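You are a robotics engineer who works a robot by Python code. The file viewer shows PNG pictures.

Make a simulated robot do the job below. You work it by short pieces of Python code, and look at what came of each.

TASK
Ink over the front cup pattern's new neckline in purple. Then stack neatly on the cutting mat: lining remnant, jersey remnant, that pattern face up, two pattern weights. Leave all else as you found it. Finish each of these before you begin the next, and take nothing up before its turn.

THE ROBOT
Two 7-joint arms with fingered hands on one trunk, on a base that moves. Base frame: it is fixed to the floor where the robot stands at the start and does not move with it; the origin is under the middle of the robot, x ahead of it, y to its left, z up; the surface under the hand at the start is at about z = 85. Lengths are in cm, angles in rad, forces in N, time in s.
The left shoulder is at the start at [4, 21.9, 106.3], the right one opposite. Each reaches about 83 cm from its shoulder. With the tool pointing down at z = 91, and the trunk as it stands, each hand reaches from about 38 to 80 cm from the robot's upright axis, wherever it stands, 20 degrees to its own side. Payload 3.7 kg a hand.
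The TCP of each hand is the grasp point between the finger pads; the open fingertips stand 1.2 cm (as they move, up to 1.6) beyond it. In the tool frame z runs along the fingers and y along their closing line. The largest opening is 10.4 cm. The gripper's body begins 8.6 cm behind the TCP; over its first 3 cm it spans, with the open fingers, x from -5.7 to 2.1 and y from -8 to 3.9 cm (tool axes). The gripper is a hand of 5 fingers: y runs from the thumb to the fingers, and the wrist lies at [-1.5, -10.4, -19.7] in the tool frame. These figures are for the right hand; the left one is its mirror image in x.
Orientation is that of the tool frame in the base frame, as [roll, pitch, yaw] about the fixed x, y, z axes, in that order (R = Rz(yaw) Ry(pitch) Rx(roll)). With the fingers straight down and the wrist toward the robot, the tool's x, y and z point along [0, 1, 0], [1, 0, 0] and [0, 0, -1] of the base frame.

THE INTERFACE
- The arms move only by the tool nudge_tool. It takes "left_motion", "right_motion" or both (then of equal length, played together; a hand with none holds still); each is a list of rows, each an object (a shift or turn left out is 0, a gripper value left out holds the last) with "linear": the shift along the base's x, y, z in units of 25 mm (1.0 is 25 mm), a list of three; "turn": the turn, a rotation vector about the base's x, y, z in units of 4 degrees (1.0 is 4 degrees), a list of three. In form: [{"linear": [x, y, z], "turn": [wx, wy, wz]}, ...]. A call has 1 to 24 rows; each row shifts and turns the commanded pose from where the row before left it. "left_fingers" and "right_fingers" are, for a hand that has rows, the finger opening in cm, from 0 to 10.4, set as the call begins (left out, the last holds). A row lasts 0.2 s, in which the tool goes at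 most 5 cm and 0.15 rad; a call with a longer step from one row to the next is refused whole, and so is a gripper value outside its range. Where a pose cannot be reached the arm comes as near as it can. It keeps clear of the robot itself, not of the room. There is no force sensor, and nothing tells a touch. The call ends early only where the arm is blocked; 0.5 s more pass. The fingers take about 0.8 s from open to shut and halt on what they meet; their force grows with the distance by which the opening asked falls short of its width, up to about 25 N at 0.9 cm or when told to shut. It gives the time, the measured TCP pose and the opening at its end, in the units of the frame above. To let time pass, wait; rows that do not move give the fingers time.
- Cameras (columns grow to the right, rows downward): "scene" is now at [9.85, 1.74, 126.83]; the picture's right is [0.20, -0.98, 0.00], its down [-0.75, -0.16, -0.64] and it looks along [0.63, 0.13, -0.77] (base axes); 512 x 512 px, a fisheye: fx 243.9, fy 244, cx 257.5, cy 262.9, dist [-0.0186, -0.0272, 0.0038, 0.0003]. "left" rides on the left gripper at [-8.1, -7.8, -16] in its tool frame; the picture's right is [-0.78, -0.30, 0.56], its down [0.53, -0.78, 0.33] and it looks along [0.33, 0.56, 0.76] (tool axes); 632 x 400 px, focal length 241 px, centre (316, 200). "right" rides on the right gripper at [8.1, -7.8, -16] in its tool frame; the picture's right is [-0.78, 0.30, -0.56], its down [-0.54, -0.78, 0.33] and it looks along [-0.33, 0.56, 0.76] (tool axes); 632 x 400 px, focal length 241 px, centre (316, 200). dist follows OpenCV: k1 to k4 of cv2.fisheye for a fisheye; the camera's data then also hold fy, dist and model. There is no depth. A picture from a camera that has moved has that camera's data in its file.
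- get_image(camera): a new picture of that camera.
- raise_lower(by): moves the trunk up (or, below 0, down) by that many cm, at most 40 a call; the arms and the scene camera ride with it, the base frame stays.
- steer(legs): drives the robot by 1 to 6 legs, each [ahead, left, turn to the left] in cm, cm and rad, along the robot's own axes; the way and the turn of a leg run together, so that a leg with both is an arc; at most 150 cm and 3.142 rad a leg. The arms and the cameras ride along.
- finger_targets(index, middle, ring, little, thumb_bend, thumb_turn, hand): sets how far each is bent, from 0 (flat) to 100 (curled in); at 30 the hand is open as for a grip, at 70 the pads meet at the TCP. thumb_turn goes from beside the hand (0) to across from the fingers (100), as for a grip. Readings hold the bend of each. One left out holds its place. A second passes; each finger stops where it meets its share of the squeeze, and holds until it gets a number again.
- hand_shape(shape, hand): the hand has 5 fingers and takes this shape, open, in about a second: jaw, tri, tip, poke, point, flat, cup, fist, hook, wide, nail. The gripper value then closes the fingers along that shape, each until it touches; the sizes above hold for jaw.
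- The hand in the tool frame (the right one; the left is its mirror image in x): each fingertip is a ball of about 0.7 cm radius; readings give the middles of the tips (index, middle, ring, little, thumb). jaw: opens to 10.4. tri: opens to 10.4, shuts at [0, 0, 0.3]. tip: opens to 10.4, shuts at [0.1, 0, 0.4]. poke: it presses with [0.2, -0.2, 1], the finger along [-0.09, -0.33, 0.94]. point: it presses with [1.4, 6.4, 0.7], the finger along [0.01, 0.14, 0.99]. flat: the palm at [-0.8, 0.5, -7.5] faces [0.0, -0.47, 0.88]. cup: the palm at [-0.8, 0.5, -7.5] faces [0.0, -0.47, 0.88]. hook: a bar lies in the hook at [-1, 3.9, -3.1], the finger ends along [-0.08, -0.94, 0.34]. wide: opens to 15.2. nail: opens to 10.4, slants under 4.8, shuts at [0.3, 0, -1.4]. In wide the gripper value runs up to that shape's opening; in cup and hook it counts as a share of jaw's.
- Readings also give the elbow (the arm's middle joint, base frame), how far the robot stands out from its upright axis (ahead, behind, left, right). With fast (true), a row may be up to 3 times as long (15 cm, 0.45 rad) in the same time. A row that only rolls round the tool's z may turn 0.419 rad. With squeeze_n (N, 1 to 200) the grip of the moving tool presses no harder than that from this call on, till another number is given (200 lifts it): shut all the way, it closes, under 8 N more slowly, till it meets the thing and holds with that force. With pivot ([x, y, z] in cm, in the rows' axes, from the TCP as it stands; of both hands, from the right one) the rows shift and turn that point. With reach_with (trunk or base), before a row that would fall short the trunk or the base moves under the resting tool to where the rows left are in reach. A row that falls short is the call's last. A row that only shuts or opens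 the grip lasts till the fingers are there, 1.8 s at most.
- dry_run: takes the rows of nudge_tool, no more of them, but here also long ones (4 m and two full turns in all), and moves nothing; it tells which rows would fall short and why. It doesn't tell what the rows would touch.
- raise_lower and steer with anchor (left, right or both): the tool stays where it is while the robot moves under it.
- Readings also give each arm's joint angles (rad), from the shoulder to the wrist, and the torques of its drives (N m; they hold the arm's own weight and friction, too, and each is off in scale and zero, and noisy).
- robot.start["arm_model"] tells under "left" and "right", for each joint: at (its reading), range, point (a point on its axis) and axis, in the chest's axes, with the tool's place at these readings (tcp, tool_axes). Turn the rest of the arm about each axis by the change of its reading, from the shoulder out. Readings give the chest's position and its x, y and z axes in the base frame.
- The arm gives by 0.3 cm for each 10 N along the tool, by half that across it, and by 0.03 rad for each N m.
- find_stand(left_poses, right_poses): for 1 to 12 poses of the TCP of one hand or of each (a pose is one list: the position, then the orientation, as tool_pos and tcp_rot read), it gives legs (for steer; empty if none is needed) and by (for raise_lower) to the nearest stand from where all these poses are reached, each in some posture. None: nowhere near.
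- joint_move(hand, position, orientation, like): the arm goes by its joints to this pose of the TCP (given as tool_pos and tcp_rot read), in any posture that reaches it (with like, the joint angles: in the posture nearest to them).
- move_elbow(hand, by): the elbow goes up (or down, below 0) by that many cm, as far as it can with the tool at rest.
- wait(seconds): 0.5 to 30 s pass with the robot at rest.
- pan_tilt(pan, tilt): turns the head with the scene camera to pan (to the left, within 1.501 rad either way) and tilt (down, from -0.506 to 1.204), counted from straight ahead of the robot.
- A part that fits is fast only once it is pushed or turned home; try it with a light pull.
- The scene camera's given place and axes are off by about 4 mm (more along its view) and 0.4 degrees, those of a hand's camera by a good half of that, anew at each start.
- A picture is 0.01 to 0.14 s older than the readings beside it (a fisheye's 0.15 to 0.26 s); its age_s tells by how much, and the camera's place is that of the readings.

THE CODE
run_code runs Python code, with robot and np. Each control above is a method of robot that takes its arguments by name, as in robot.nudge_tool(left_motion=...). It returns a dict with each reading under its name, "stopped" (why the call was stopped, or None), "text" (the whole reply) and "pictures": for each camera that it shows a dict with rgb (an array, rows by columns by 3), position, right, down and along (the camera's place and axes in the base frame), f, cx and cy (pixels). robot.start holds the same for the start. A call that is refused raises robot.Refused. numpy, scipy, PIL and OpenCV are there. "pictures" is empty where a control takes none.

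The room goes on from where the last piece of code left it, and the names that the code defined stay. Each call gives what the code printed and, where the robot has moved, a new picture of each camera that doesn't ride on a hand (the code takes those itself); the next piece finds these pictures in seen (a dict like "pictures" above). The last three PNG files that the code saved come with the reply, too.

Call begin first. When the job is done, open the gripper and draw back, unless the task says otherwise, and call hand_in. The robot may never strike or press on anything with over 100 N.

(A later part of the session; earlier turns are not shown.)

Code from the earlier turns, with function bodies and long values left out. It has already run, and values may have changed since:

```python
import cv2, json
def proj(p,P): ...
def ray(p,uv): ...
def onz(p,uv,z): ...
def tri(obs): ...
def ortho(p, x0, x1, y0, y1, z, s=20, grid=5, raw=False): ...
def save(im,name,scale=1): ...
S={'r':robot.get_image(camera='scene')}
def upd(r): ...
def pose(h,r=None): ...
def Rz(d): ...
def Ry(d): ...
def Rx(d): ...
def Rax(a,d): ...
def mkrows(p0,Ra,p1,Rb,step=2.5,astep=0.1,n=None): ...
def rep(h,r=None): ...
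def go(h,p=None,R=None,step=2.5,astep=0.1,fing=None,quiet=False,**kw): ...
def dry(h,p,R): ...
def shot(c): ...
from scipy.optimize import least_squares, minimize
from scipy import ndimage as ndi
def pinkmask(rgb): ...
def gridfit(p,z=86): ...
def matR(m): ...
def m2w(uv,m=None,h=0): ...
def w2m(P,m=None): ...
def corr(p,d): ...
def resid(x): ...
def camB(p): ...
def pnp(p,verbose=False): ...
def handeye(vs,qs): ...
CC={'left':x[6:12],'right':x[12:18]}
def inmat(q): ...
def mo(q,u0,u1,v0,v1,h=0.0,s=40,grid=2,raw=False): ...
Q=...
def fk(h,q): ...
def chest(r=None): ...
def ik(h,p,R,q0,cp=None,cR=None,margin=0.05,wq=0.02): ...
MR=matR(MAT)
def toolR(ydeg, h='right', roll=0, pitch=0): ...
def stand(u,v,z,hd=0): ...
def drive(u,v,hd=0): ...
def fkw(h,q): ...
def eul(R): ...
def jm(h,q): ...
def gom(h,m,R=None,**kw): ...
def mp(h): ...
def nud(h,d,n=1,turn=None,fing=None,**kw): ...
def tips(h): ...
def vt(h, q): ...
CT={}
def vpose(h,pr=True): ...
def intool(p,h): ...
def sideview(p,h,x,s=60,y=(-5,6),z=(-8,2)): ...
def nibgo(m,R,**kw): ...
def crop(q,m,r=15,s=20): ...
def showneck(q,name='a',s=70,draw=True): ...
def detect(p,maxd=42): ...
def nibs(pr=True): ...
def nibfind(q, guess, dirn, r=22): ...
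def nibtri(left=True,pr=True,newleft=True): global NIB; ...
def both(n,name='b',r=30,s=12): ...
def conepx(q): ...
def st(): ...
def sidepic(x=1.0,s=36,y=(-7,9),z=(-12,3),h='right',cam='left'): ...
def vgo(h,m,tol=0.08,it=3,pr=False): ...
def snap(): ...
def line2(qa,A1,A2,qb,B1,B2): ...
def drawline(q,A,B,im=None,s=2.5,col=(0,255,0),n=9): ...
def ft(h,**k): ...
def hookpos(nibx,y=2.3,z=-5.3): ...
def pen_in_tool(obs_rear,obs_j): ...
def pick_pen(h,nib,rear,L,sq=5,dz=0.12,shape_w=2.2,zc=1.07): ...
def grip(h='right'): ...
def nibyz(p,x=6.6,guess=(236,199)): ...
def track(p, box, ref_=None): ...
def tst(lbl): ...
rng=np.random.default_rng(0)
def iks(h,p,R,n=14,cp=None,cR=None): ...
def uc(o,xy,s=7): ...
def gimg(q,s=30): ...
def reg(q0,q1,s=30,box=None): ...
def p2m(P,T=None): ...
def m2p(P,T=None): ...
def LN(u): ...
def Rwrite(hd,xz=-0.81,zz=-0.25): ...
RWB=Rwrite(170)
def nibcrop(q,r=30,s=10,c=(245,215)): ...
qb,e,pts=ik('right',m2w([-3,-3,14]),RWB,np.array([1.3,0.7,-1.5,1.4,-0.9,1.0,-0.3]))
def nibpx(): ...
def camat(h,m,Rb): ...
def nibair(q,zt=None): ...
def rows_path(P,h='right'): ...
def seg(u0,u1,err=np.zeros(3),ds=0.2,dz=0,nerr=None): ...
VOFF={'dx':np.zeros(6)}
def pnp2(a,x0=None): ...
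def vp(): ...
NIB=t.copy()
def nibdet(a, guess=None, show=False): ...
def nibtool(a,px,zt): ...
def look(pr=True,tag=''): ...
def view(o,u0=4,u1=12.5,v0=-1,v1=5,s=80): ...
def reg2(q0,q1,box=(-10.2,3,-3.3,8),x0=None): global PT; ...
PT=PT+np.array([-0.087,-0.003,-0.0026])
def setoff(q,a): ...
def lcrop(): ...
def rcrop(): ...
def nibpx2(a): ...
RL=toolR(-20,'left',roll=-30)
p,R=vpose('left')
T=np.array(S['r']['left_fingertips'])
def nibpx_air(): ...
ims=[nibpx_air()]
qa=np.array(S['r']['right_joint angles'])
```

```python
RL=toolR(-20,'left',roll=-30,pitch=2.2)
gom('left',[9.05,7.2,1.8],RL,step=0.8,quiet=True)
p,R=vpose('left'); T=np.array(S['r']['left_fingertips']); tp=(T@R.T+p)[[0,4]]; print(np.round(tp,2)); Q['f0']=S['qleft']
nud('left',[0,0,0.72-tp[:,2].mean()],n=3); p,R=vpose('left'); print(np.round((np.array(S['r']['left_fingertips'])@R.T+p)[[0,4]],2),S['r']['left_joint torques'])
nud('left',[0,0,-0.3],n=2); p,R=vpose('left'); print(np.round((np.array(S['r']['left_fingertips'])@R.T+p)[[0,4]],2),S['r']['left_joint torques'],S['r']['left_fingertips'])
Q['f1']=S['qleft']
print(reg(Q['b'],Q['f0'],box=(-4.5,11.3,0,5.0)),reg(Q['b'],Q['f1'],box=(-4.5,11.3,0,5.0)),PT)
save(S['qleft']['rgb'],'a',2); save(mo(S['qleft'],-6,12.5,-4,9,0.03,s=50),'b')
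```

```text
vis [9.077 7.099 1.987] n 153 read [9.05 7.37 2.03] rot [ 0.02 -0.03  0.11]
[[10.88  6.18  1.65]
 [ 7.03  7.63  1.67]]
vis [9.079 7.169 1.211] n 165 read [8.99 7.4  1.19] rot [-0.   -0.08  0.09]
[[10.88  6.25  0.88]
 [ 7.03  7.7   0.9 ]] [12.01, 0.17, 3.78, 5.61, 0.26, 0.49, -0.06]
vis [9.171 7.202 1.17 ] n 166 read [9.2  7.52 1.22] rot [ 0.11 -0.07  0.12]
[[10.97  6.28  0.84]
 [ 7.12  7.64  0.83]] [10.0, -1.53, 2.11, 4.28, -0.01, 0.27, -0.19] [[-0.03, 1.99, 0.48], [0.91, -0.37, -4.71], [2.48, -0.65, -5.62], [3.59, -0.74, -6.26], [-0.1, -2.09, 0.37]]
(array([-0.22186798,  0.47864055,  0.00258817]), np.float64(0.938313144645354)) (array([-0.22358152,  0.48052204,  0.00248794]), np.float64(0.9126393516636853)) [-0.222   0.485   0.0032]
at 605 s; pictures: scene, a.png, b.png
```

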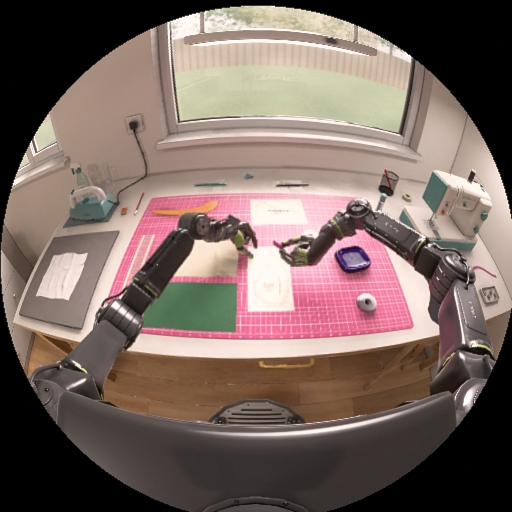

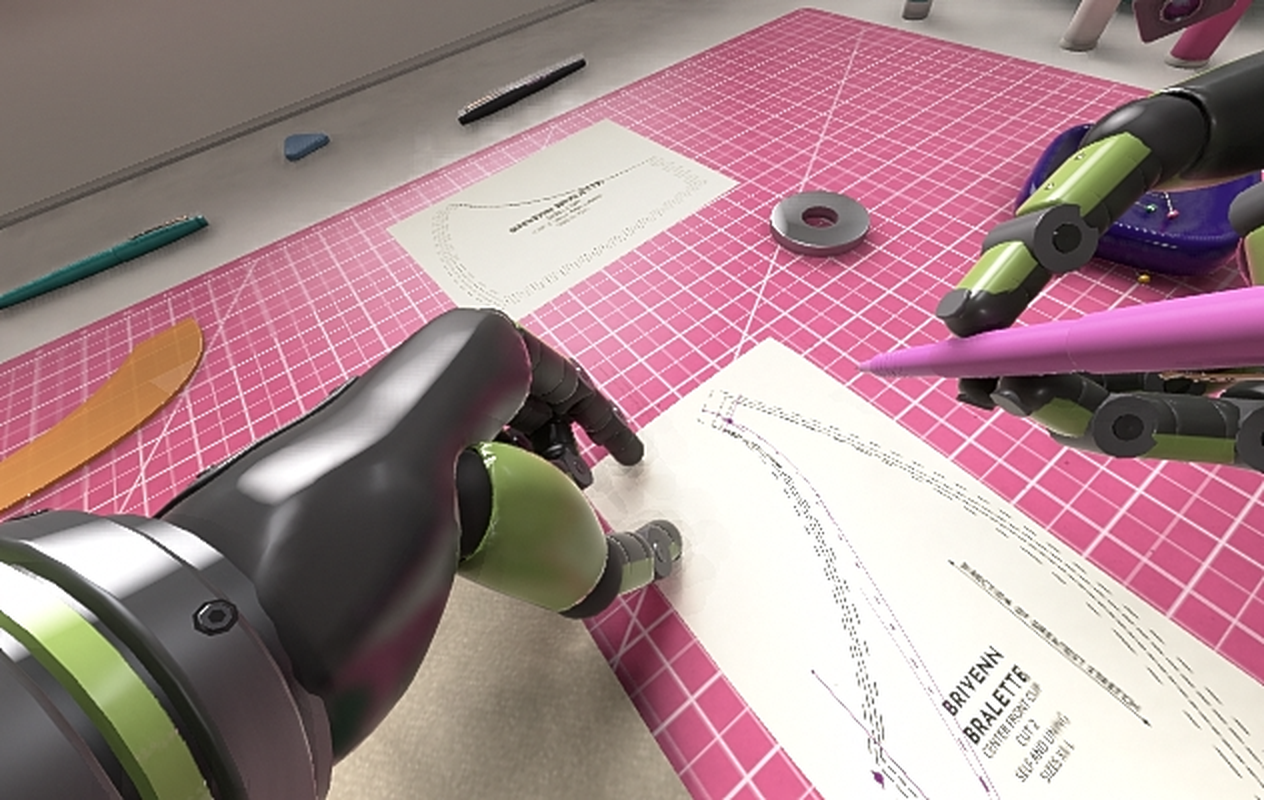

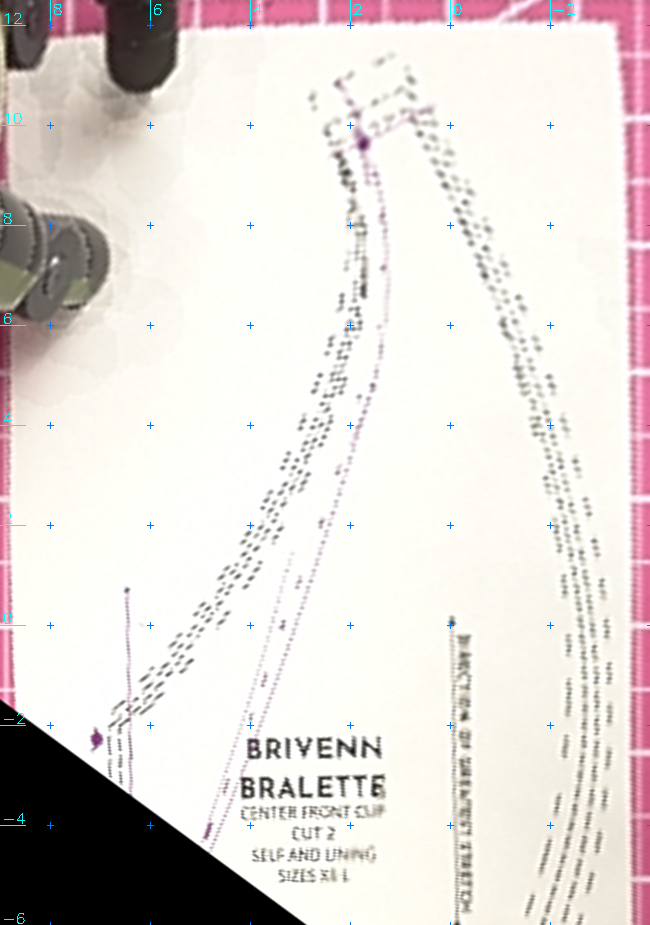

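```python
PT=np.array([-0.223,0.481,0.0027])
def paper_ortho(q,T,u0,u1,v0,v1,s=60,h=0.03):
    U_=u1-np.arange(int((u1-u0)*s))/s; V_=v1-np.arange(int((v1-v0)*s))/s; UU,VV=np.meshgrid(U_,V_,indexing='ij')
    P=p2m(np.stack([UU,VV],-1),T); uv=np.nan_to_num(proj(inmat(q),np.concatenate([P,np.full(P.shape[:2]+(1,),h)],-1)),nan=-10).astype(np.float32)
    return cv2.remap(q['rgb'],uv[...,0],uv[...,1],cv2.INTER_CUBIC)
def norm(im):
    b=np.percentile(im.reshape(-1,3),85,axis=0); return np.clip((im/b)**1.6*245,0,255).astype(np.uint8)
PT0=np.array([-0.135,0.488,0.0058])
ims=[norm(paper_ortho(q,T,7,11.7,0,2.6,s=150)) for q,T in ((Q['b'],np.zeros(3)),(Q['e2'],PT0),(Q['f0'],PT),(Q['f1'],PT))]
save(np.hstack(ims),'a')
```

```text
at 605 s; pictures: a.png
```

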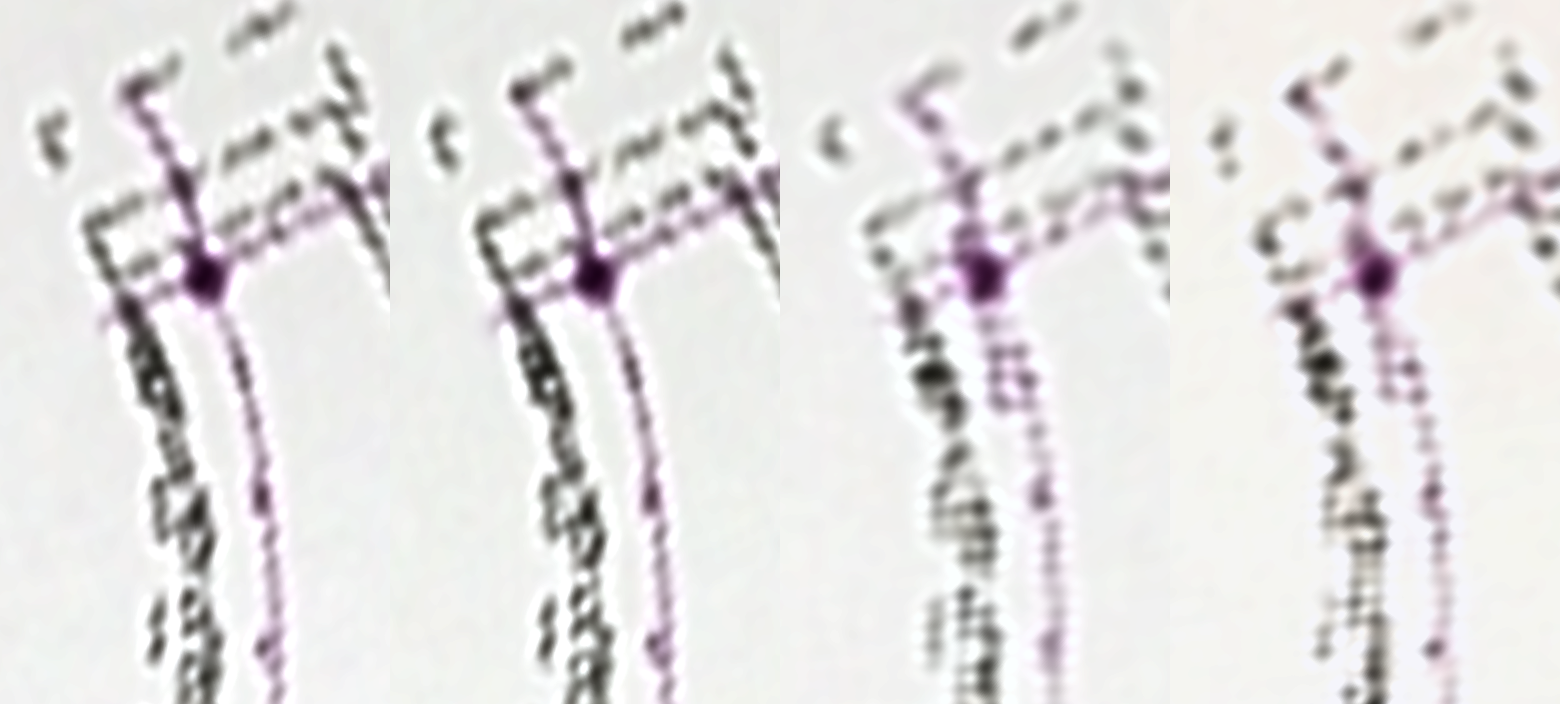

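```python
RWB=Rwrite(166); Rm=MR.T@RWB
nibgo([3.0,0.2,1.6],RWB,step=0.8,quiet=True); rep('right')
a=shot('right'); q=pnp(a); print(q['res'],q['n'],np.round(q['position']-corr(a,CC['right'])['position'],2))
def pnp2(a,x0=None):
    q0=corr(a,CC[a['cam']]); qi=corr(q0,VOFF['dx']); best=None
    for k,x in enumerate([VOFF['dx']]+[VOFF['dx']+np.r_[rng.normal(0,0.08,3),0,0,0] for _ in range(8)]):
        q=corr(q0,x); ok=True
        for it in range(3):
            d=detect(q)
            if len(d)<8: ok=False; break
            f=least_squares(lambda y:np.r_[(proj(corr(q,y),m2w(d[:,:2]))-d[:,2:]).ravel(),y/np.array([.3,.3,.3,.01,.01,.01])*0.05],np.zeros(6),loss='cauchy',f_scale=0.2)
            q=corr(q,f.x)
        if not ok: continue
        q['n']=len(d); q['res']=np.median(abs(f.fun)); dev=np.linalg.norm(q['position']-qi['position'])
        if dev<0.6 and (best is None or q['res']<best['res']): best=q
        if best is not None and best['res']<0.1: break
    if best is None: best=qi; best['n']=0; best['res']=9
    return best
if q['res']<0.1: setoff(q,a); print(np.round(VOFF['dx'],3))
p,R=vp(); nud('right',[0,0,0.7-(p+R@NIB)[2]],n=2)
p,R=vp(); vpose('left'); c=p+R@NIB; print(c,S['qright']['res'],S['qleft']['res'])
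il,ol=crop(S['qleft'],c,r=15,s=24); ir,orr=crop(S['qright'],c,r=15,s=24); save(np.hstack([il,ir]),'b'); save(S['qleft']['rgb'],'a',2)
```

```text
right [55.67, 17.88, 92.38] [-2.014, 0.943, -0.976] w 0.65 q [1.197, 0.681, -1.499, 1.384, -0.768, 1.038, -0.257] elb [26.27, -13.03, 110.74] stop None
1.203409979061533 87 [-0.43  0.64  0.57]
vis [9.181 7.146 1.184] n 195 read [9.29 7.37 1.24] rot [ 0.08 -0.14  0.04]
[2.95816857 0.30260402 0.65235891] 0.060747079541840776 0.04594317979245943
at 609 s; pictures: scene, b.png, a.png
```

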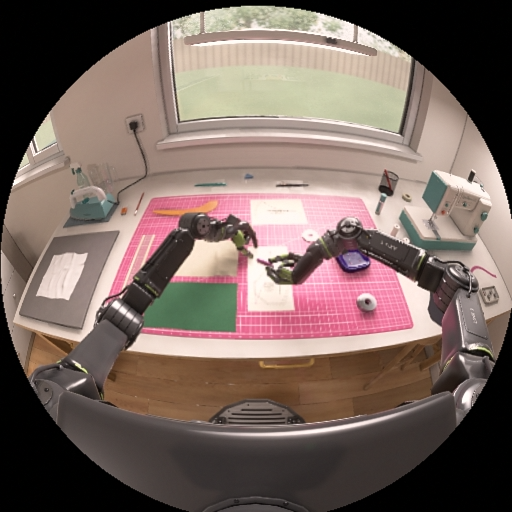

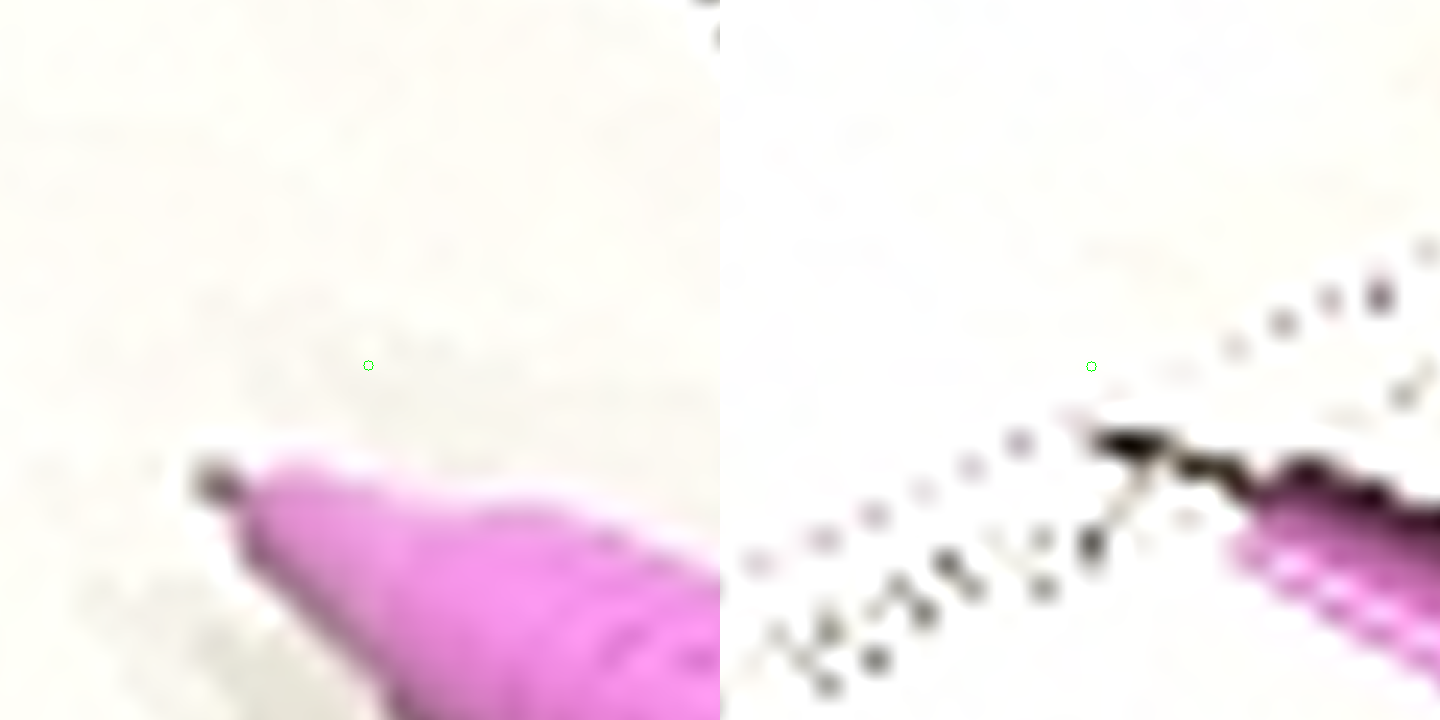

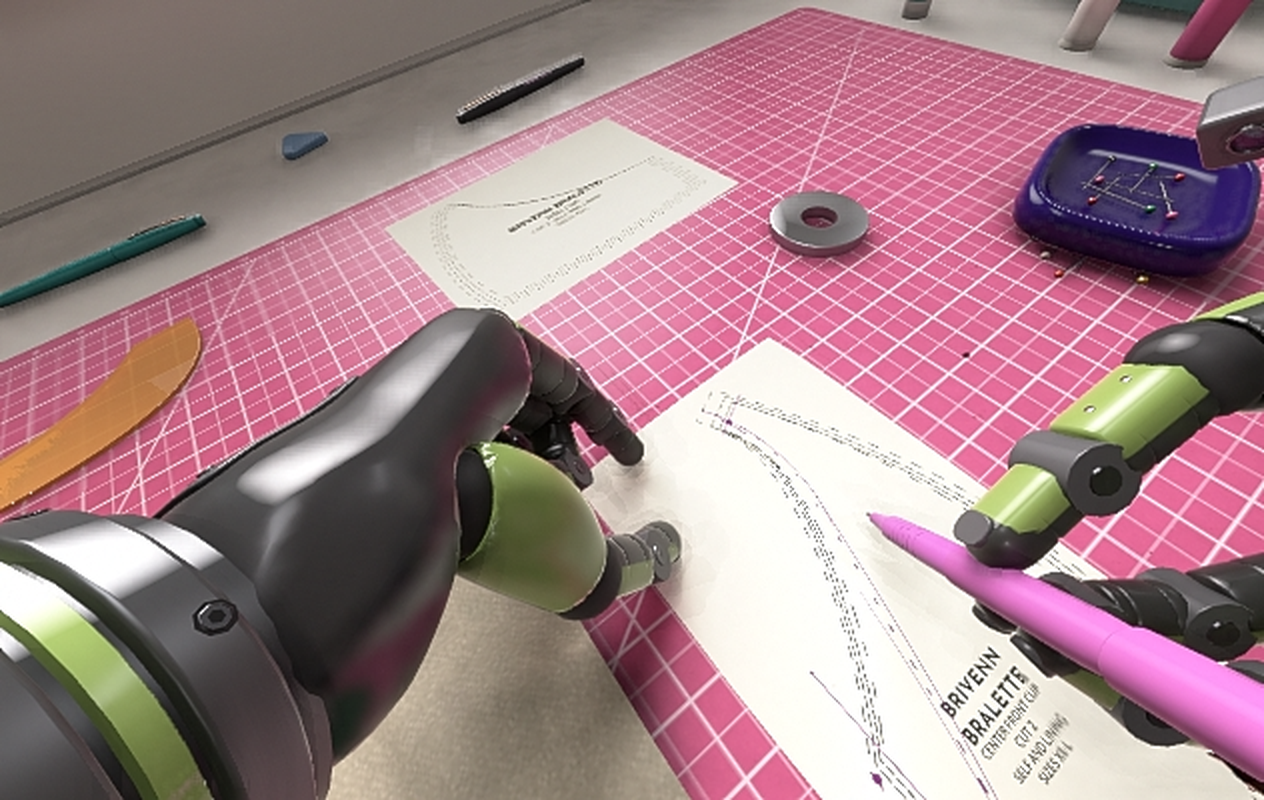

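```python
X,d,e=line2(inmat(S['qleft']),uc(ol,(206,476),24),uc(ol,(700,660),24),inmat(S['qright']),uc(orr,(378,441),24),uc(orr,(715,590),24)); t=R.T@(X-p); dt=R.T@d; dt*=np.sign(dt[0]); print(X,t,e,dt,'at x=0',t-dt*t[0]/dt[0])
ims=[]
for k in range(3):
    upd(robot.wait(seconds=5)); l=shot('left'); a=shot('right')
    ims.append(np.vstack([nibcrop(l,r=15,s=14,c=(440,260)),nibcrop(a,r=15,s=14,c=(235,212))])); print(grip())
save(np.hstack(ims),'b')
save(nibcrop(l,r=90,s=6,c=(530,300)),'a')
```

```text
plane angle 66.36186308794554
[3.04937037 0.94937081 0.59833426] [ 6.45232183 -0.61619919  1.43026231] [array([-0.1, -0.1]), array([ 0.1, -0.1])] [ 0.97866941 -0.03793833  0.20190809] at x=0 [ 0.         -0.36607357  0.09909164]
(0.64, [[0.89, 0.89, 0.42], [-0.9, 1.05, 0.41], [0.02, -1.1, 0.27]])
(0.64, [[0.89, 0.89, 0.42], [-0.9, 1.05, 0.41], [0.02, -1.1, 0.27]])
(0.64, [[0.89, 0.89, 0.42], [-0.9, 1.05, 0.41], [0.02, -1.1, 0.27]])
at 624 s; pictures: scene, b.png, a.png
```

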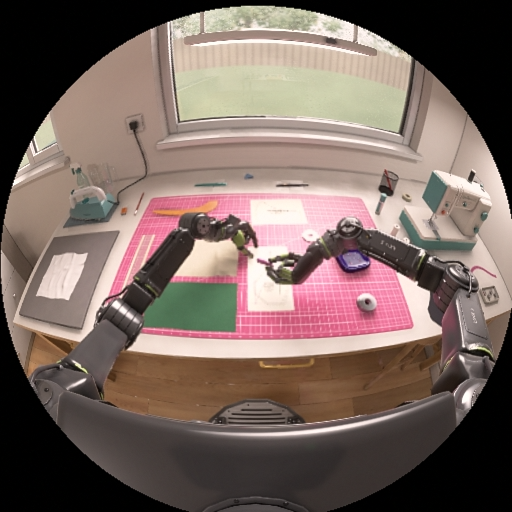

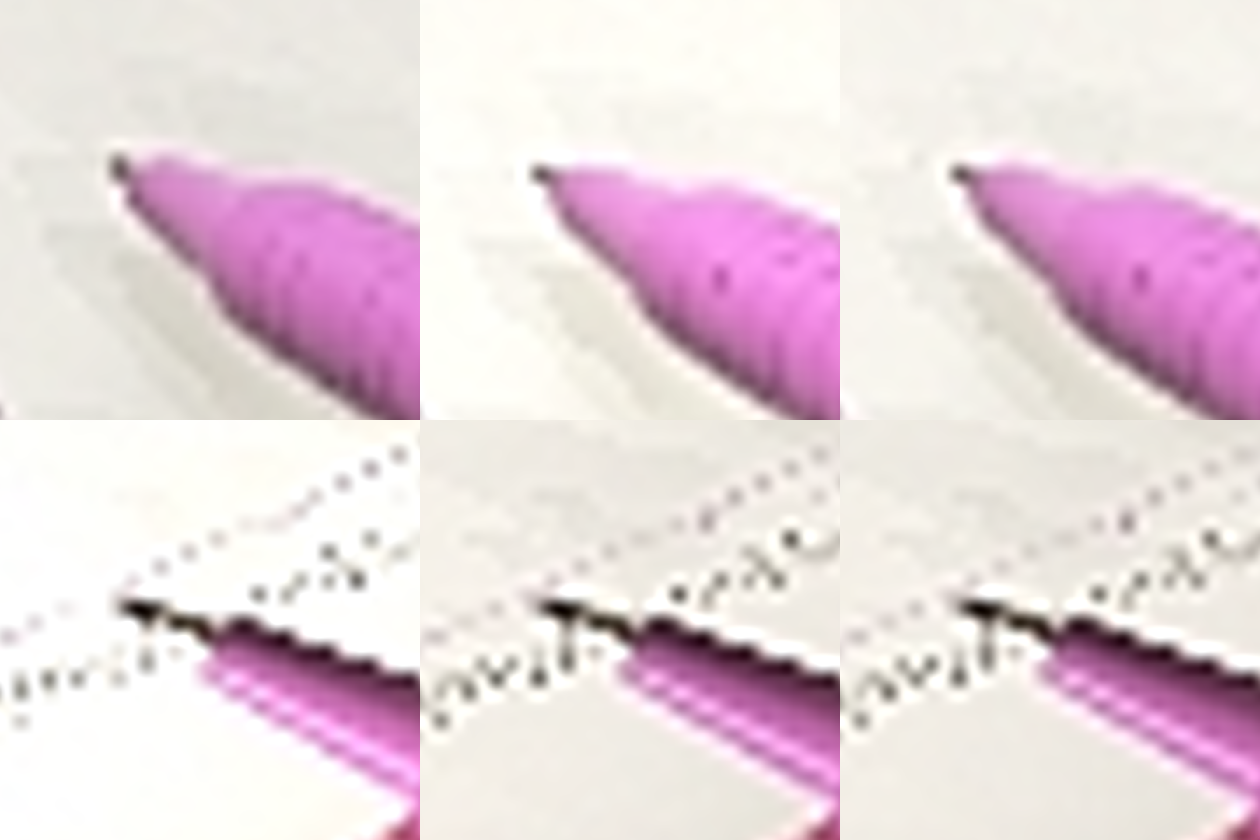

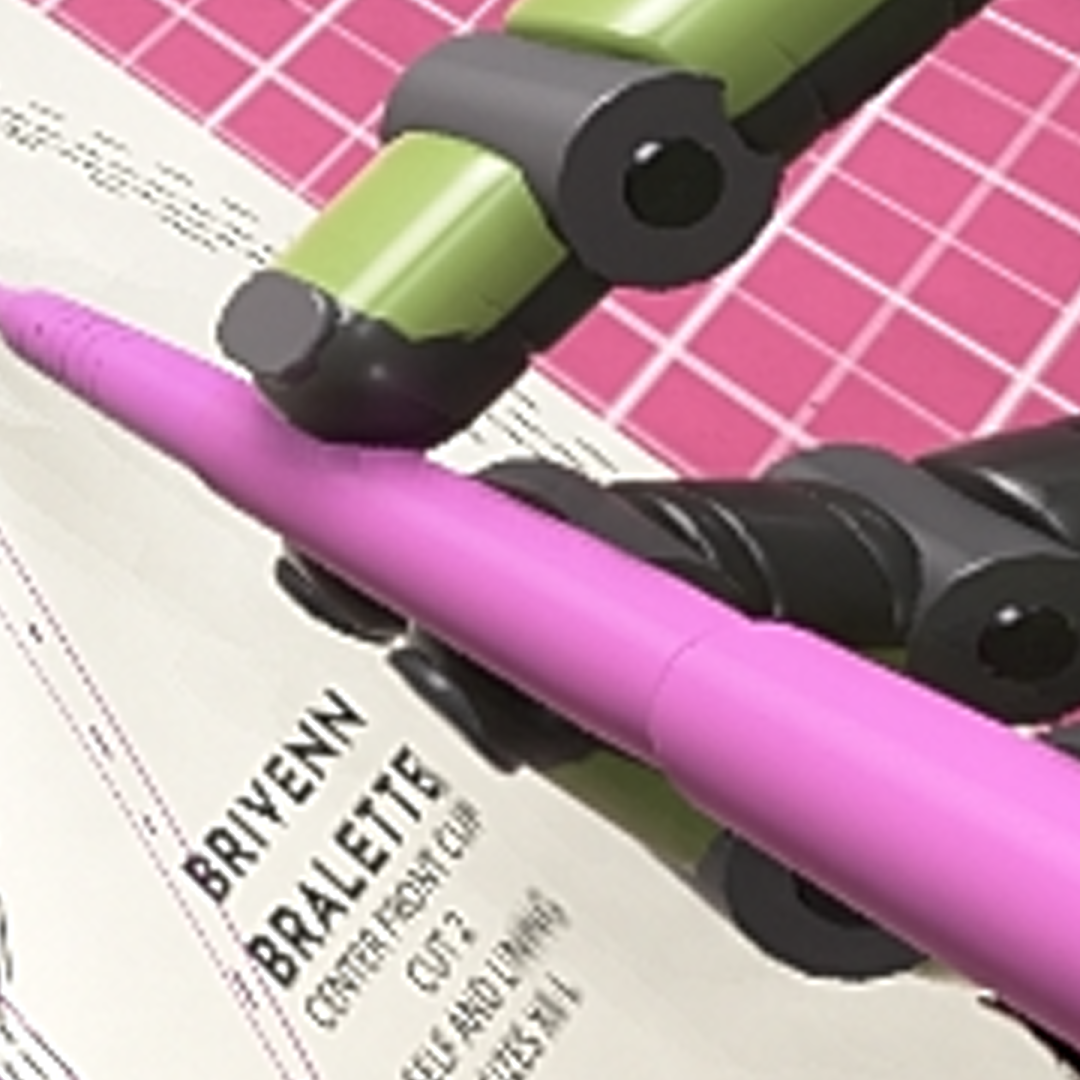

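```python
p,R=vp(); vpose('left',False); ql,qr=inmat(S['qleft']),inmat(S['qright'])
def penfit(X,obs,d0):
    def f(x):
        d=np.array([1,x[0],x[1]]); d=R@d/np.linalg.norm(d)
        return np.concatenate([proj(q,X-d*s)-np.array(px) for q,s,px in obs])
    r=least_squares(f,[0,0.1]); d=np.array([1,*r.x]); return d/np.linalg.norm(d),r.fun
X,e=tri([(ql,np.array([440-15+ (116+.5)/14-.5,260-15+(172+.5)/14-.5])),(qr,np.array([235-15+(120+.5)/14-.5,212-15+(186+.5)/14-.5]))]); t=R.T@(X-p); print(X,t,e)
dt,res=penfit(X,[(ql,9.9,(556,326))],None); print(dt,res,[np.round(t-dt*(t[0]-x)/dt[0],2) for x in (0.9,0,-0.9)])
A=X; B=X-R@dt*16
save(drawline(S['qleft'],A,B,n=17,s=2),'a'); save(drawline(S['qright'],A,B,n=17,s=2),'b')
```

```text
[3.11400564 0.9255656  0.59576189] [ 6.46171001 -0.60835244  1.43484394] [array([-0.2, -0.1]), array([ 0.2, -0.1])]
[ 0.99469028 -0.04079394  0.09448334] [-1.09139364e-11 -8.24229573e-12] [array([ 0.9 , -0.38,  0.91]), array([ 0.  , -0.34,  0.82]), array([-0.9 , -0.31,  0.74])]
at 624 s; pictures: a.png, b.png
```

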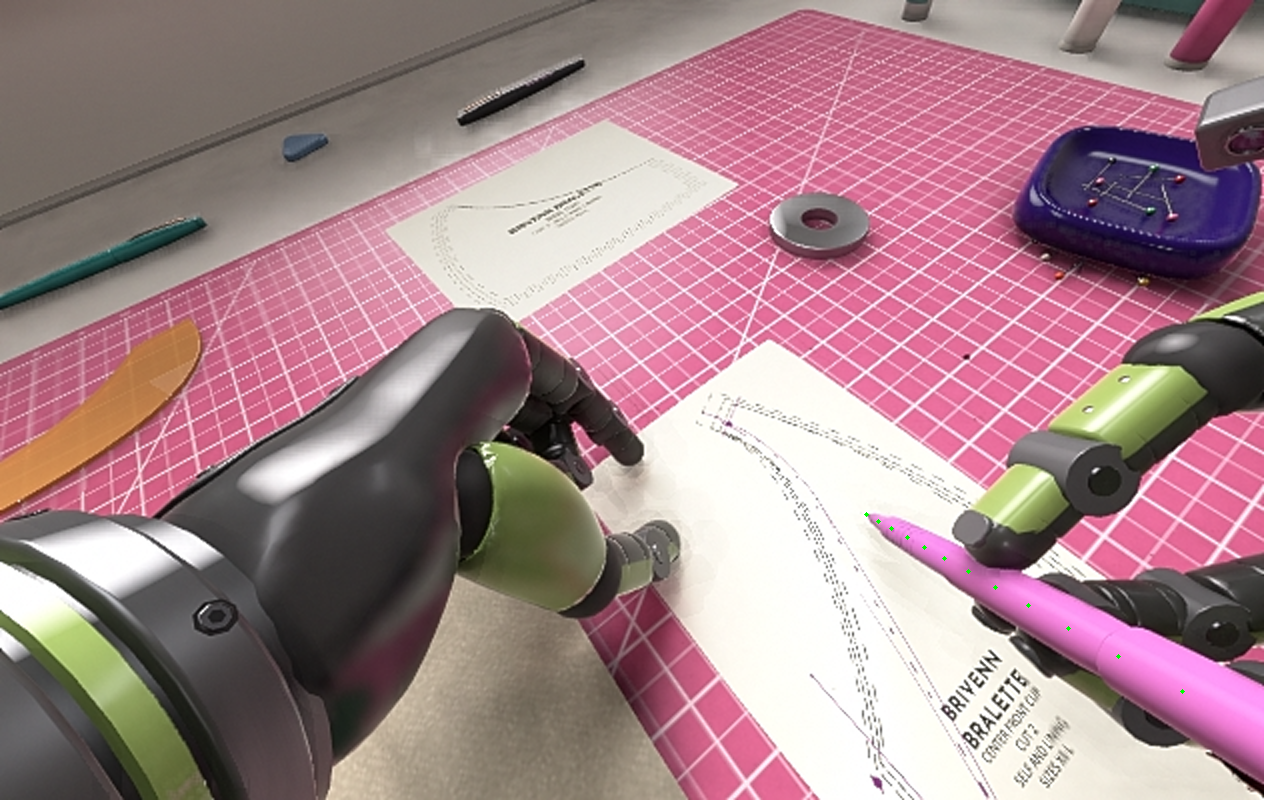

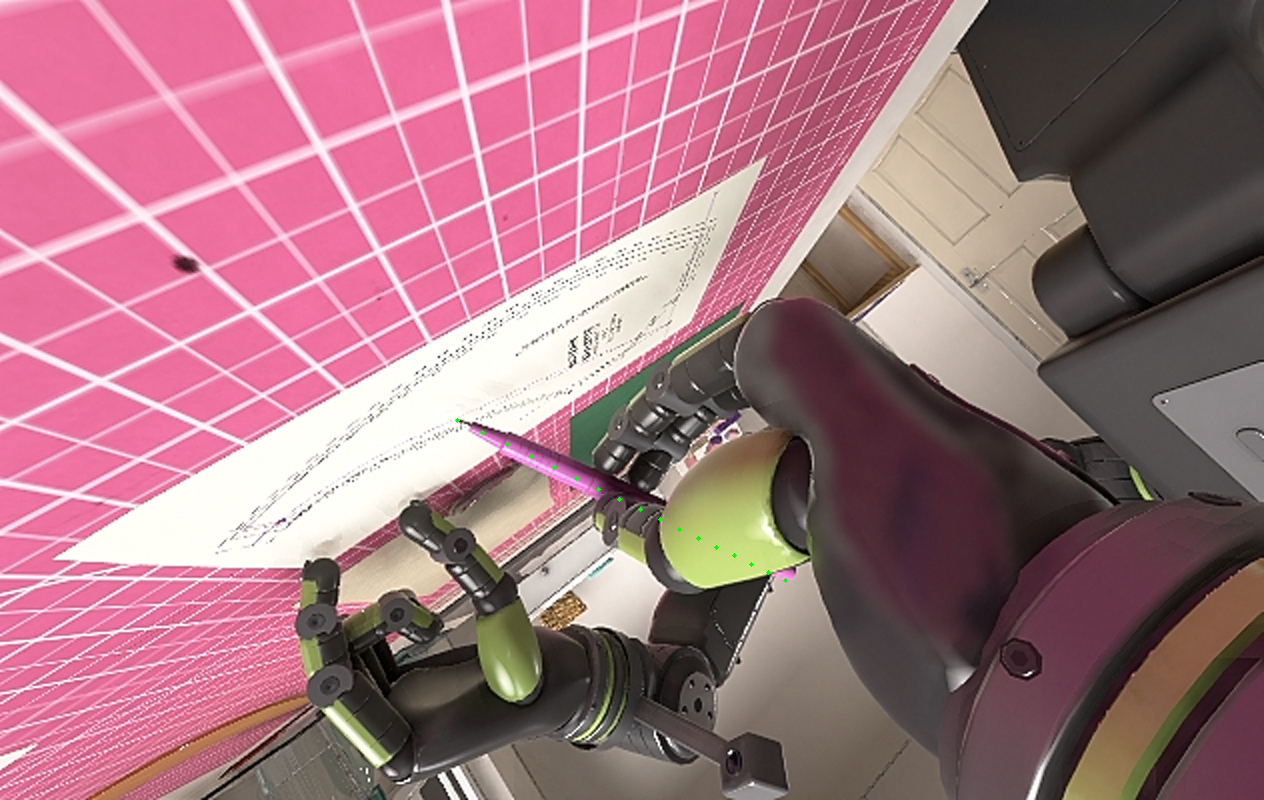

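```python
pw,Rw=pose('right'); print('vis',np.round(p,2),'read',np.round(w2m(pw),2),S['qright']['res'],S['qright']['n'])
s=6; im=nibcrop(S['qleft'],r=90,s=s,c=(530,300)).copy()
def mark(P,col,rad=0.6):
    uv=proj(ql,P); c=((uv-np.array([440,210]))+0.5)*s-0.5; r_=241*rad/((P-ql['position'])@ql['along'])*s
    cv2.circle(im,(int(c[0]),int(c[1])),int(r_),col,1); cv2.circle(im,(int(c[0]),int(c[1])),3,col,-1)
for k in (0,1,4):
    tt=np.array(S['r']['right_fingertips'][k]); mark(p+R@tt,(0,255,0)); mark(w2m(pw+Rw@tt),(0,120,255))
mark(p+R@np.array([0,-0.2,0.2]),(255,255,0),0.52)
save(im,'a')
ims=[mo(q,-8,12,-12,2,0.0,s=35) for q in (S['qleft'],S['qright'])]; save(np.hstack(ims),'b')
```

```text
vis [-0.65  2.37  5.88] read [-0.64  2.24  5.94] 0.05706657392101988 95
at 624 s; pictures: a.png, b.png
```

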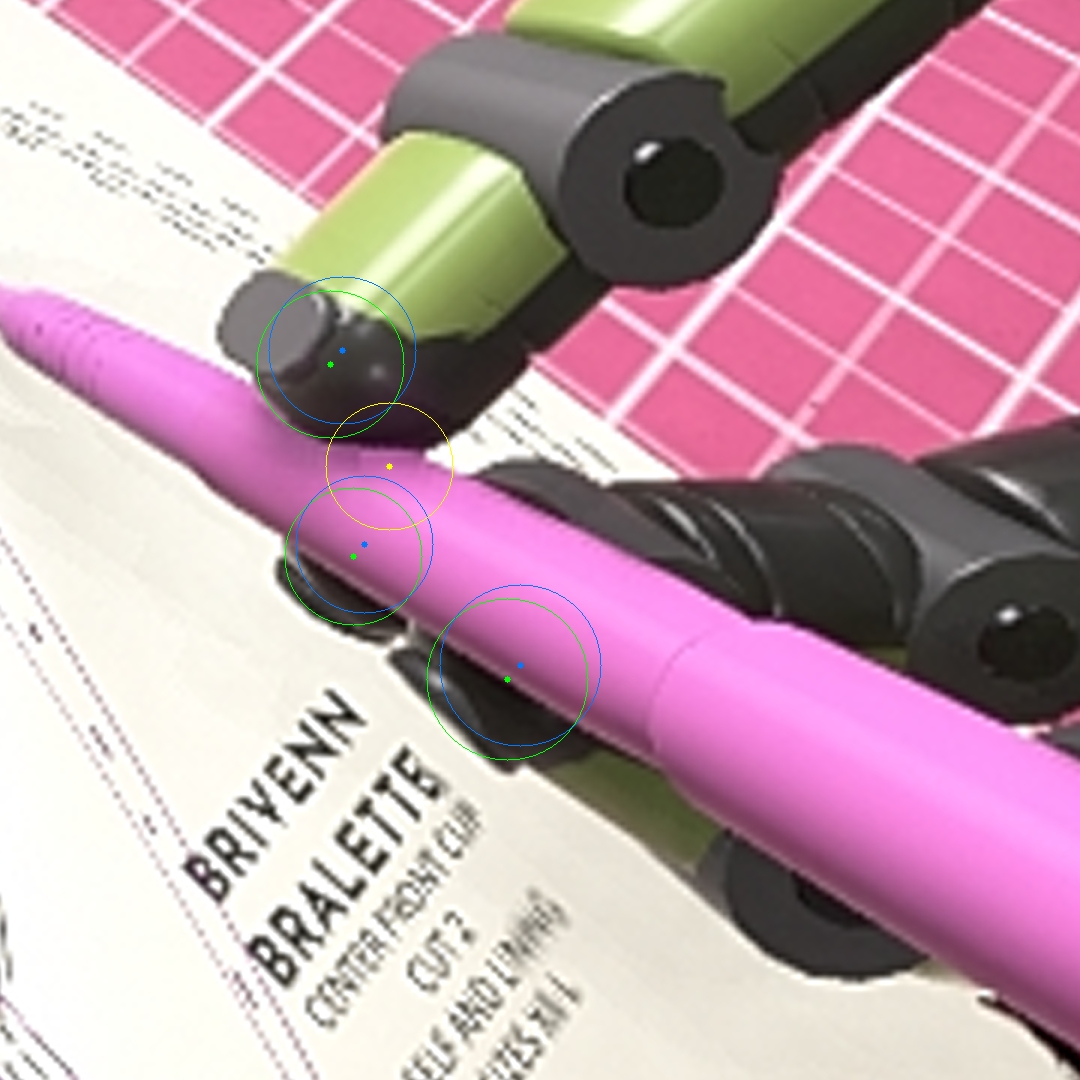

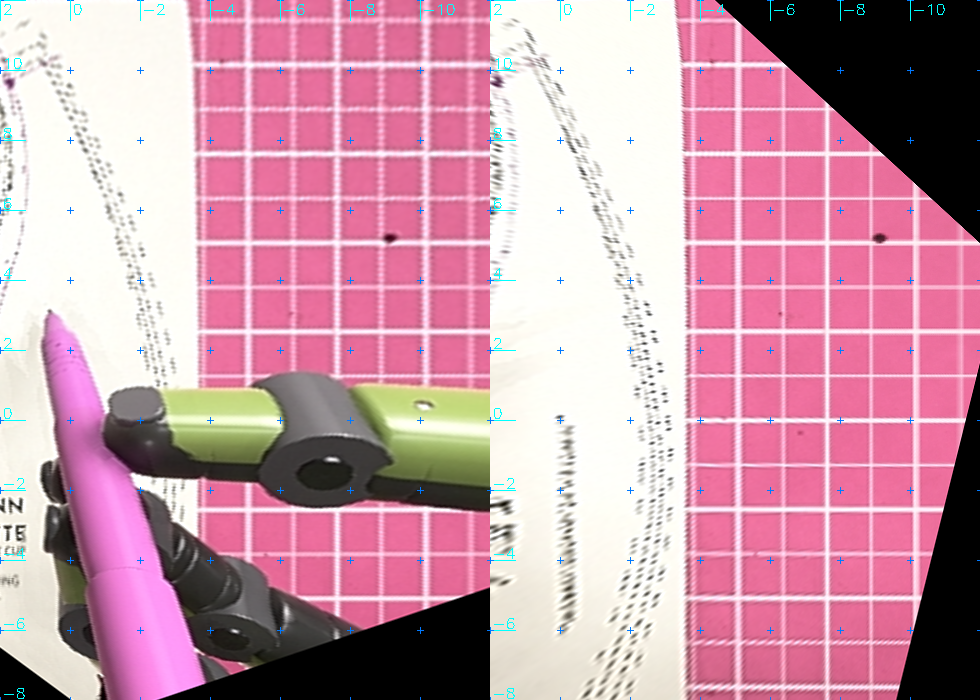

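```python
setoff(S['qright'],S['rawright']); print(np.round(VOFF['dx'],3))
nud('right',[0,-2,3],n=4)
gom('right',[-3,-3,14],Rwrite(170),step=1.5,quiet=True)
qb2=np.array(S['r']['right_joint angles'])
for t in (0.65,0.3,0.0):
    jm('right',qa+(qb2-qa)*t)
    if S['r']['right_grip_width']<0.3: break
print(grip())
# pen axis slopes about 8 deg nib-down in the tool: roll the hand back so that the pen is level
RP=toolR(88,roll=-7)
gom('right',[-12,-8,4],RP,step=1.5,quiet=True)
gom('right',[-20.55,-7.3,2.2],RP,step=1.0,quiet=True); rep('right')
p,R=vpose('right'); q=S['qright']; save(q['rgb'],'a',2); print(p+R@np.array([6.46,-0.61,1.43]))
save(mo(q,-29,-9,-11,-3,p[2]-0.55,s=50,grid=1),'b')
```

```text
[ 0.107  0.141  0.362 -0.003  0.    -0.001]
right [65.94, 10.65, 114.24] [-0.233, 1.474, 0.031] w 0.0 q [1.401, 0.871, -1.511, 1.588, 0.204, 0.417, -0.391] elb [22.9, -16.88, 116.64] stop None
(0.0, [[0.78, 0.54, 0.26], [-0.9, 0.6, 0.33], [0.05, -0.46, 0.05]])
right [34.15, 12.55, 87.6] [3.14, -0.124, 2.902] w 0.0 q [1.941, 0.803, -2.562, 2.136, -0.873, 0.335, 2.152] elb [23.27, -16.3, 127.14] stop None
vis [-20.671  -7.273   2.149] n 47 read [-20.52  -7.28   2.17] rot [ 0.13 -0.14  0.04]
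[-27.27361755  -7.66425989   1.5118745 ]
at 636 s; pictures: scene, a.png, b.png
```

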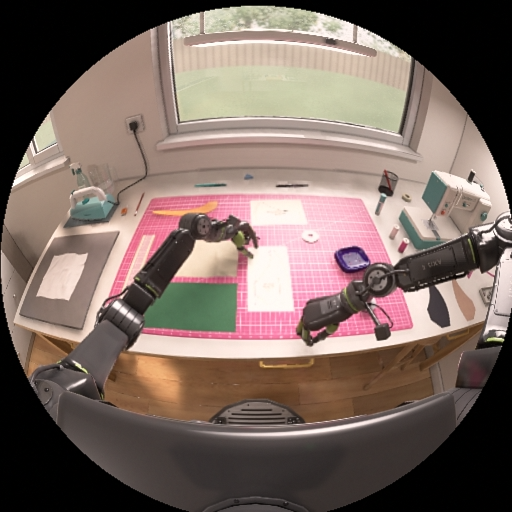

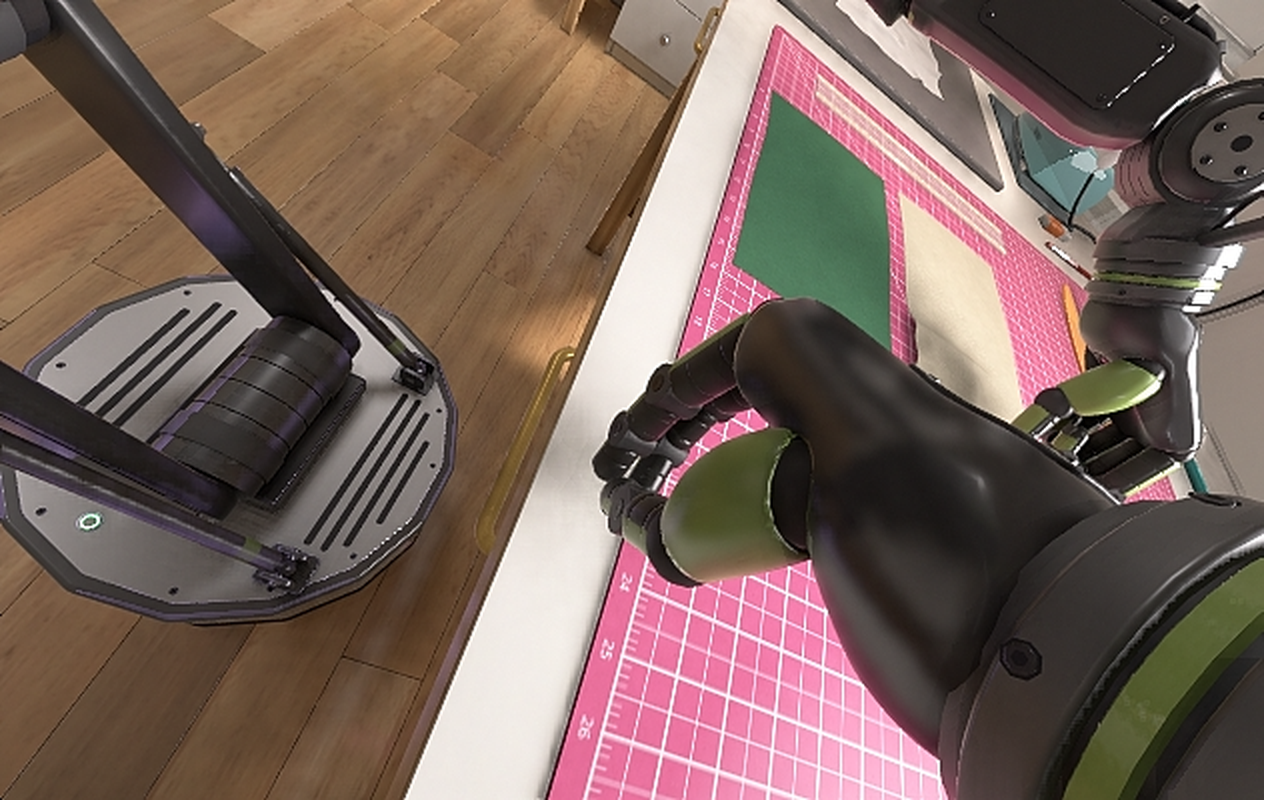

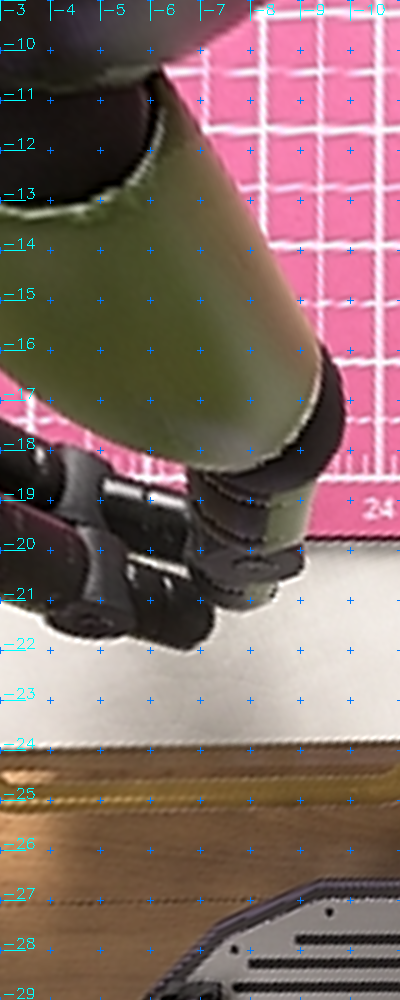

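```python
sc=shot('scene'); save(sc['rgb'],'a',2.5); vpose('left'); save(S['qleft']['rgb'],'b',2)
```

```text
vis [9.239 7.043 1.197] n 231 read [9.23 7.27 1.18] rot [ 0.13 -0.12 -0.02]
at 636 s; pictures: a.png, b.png
```

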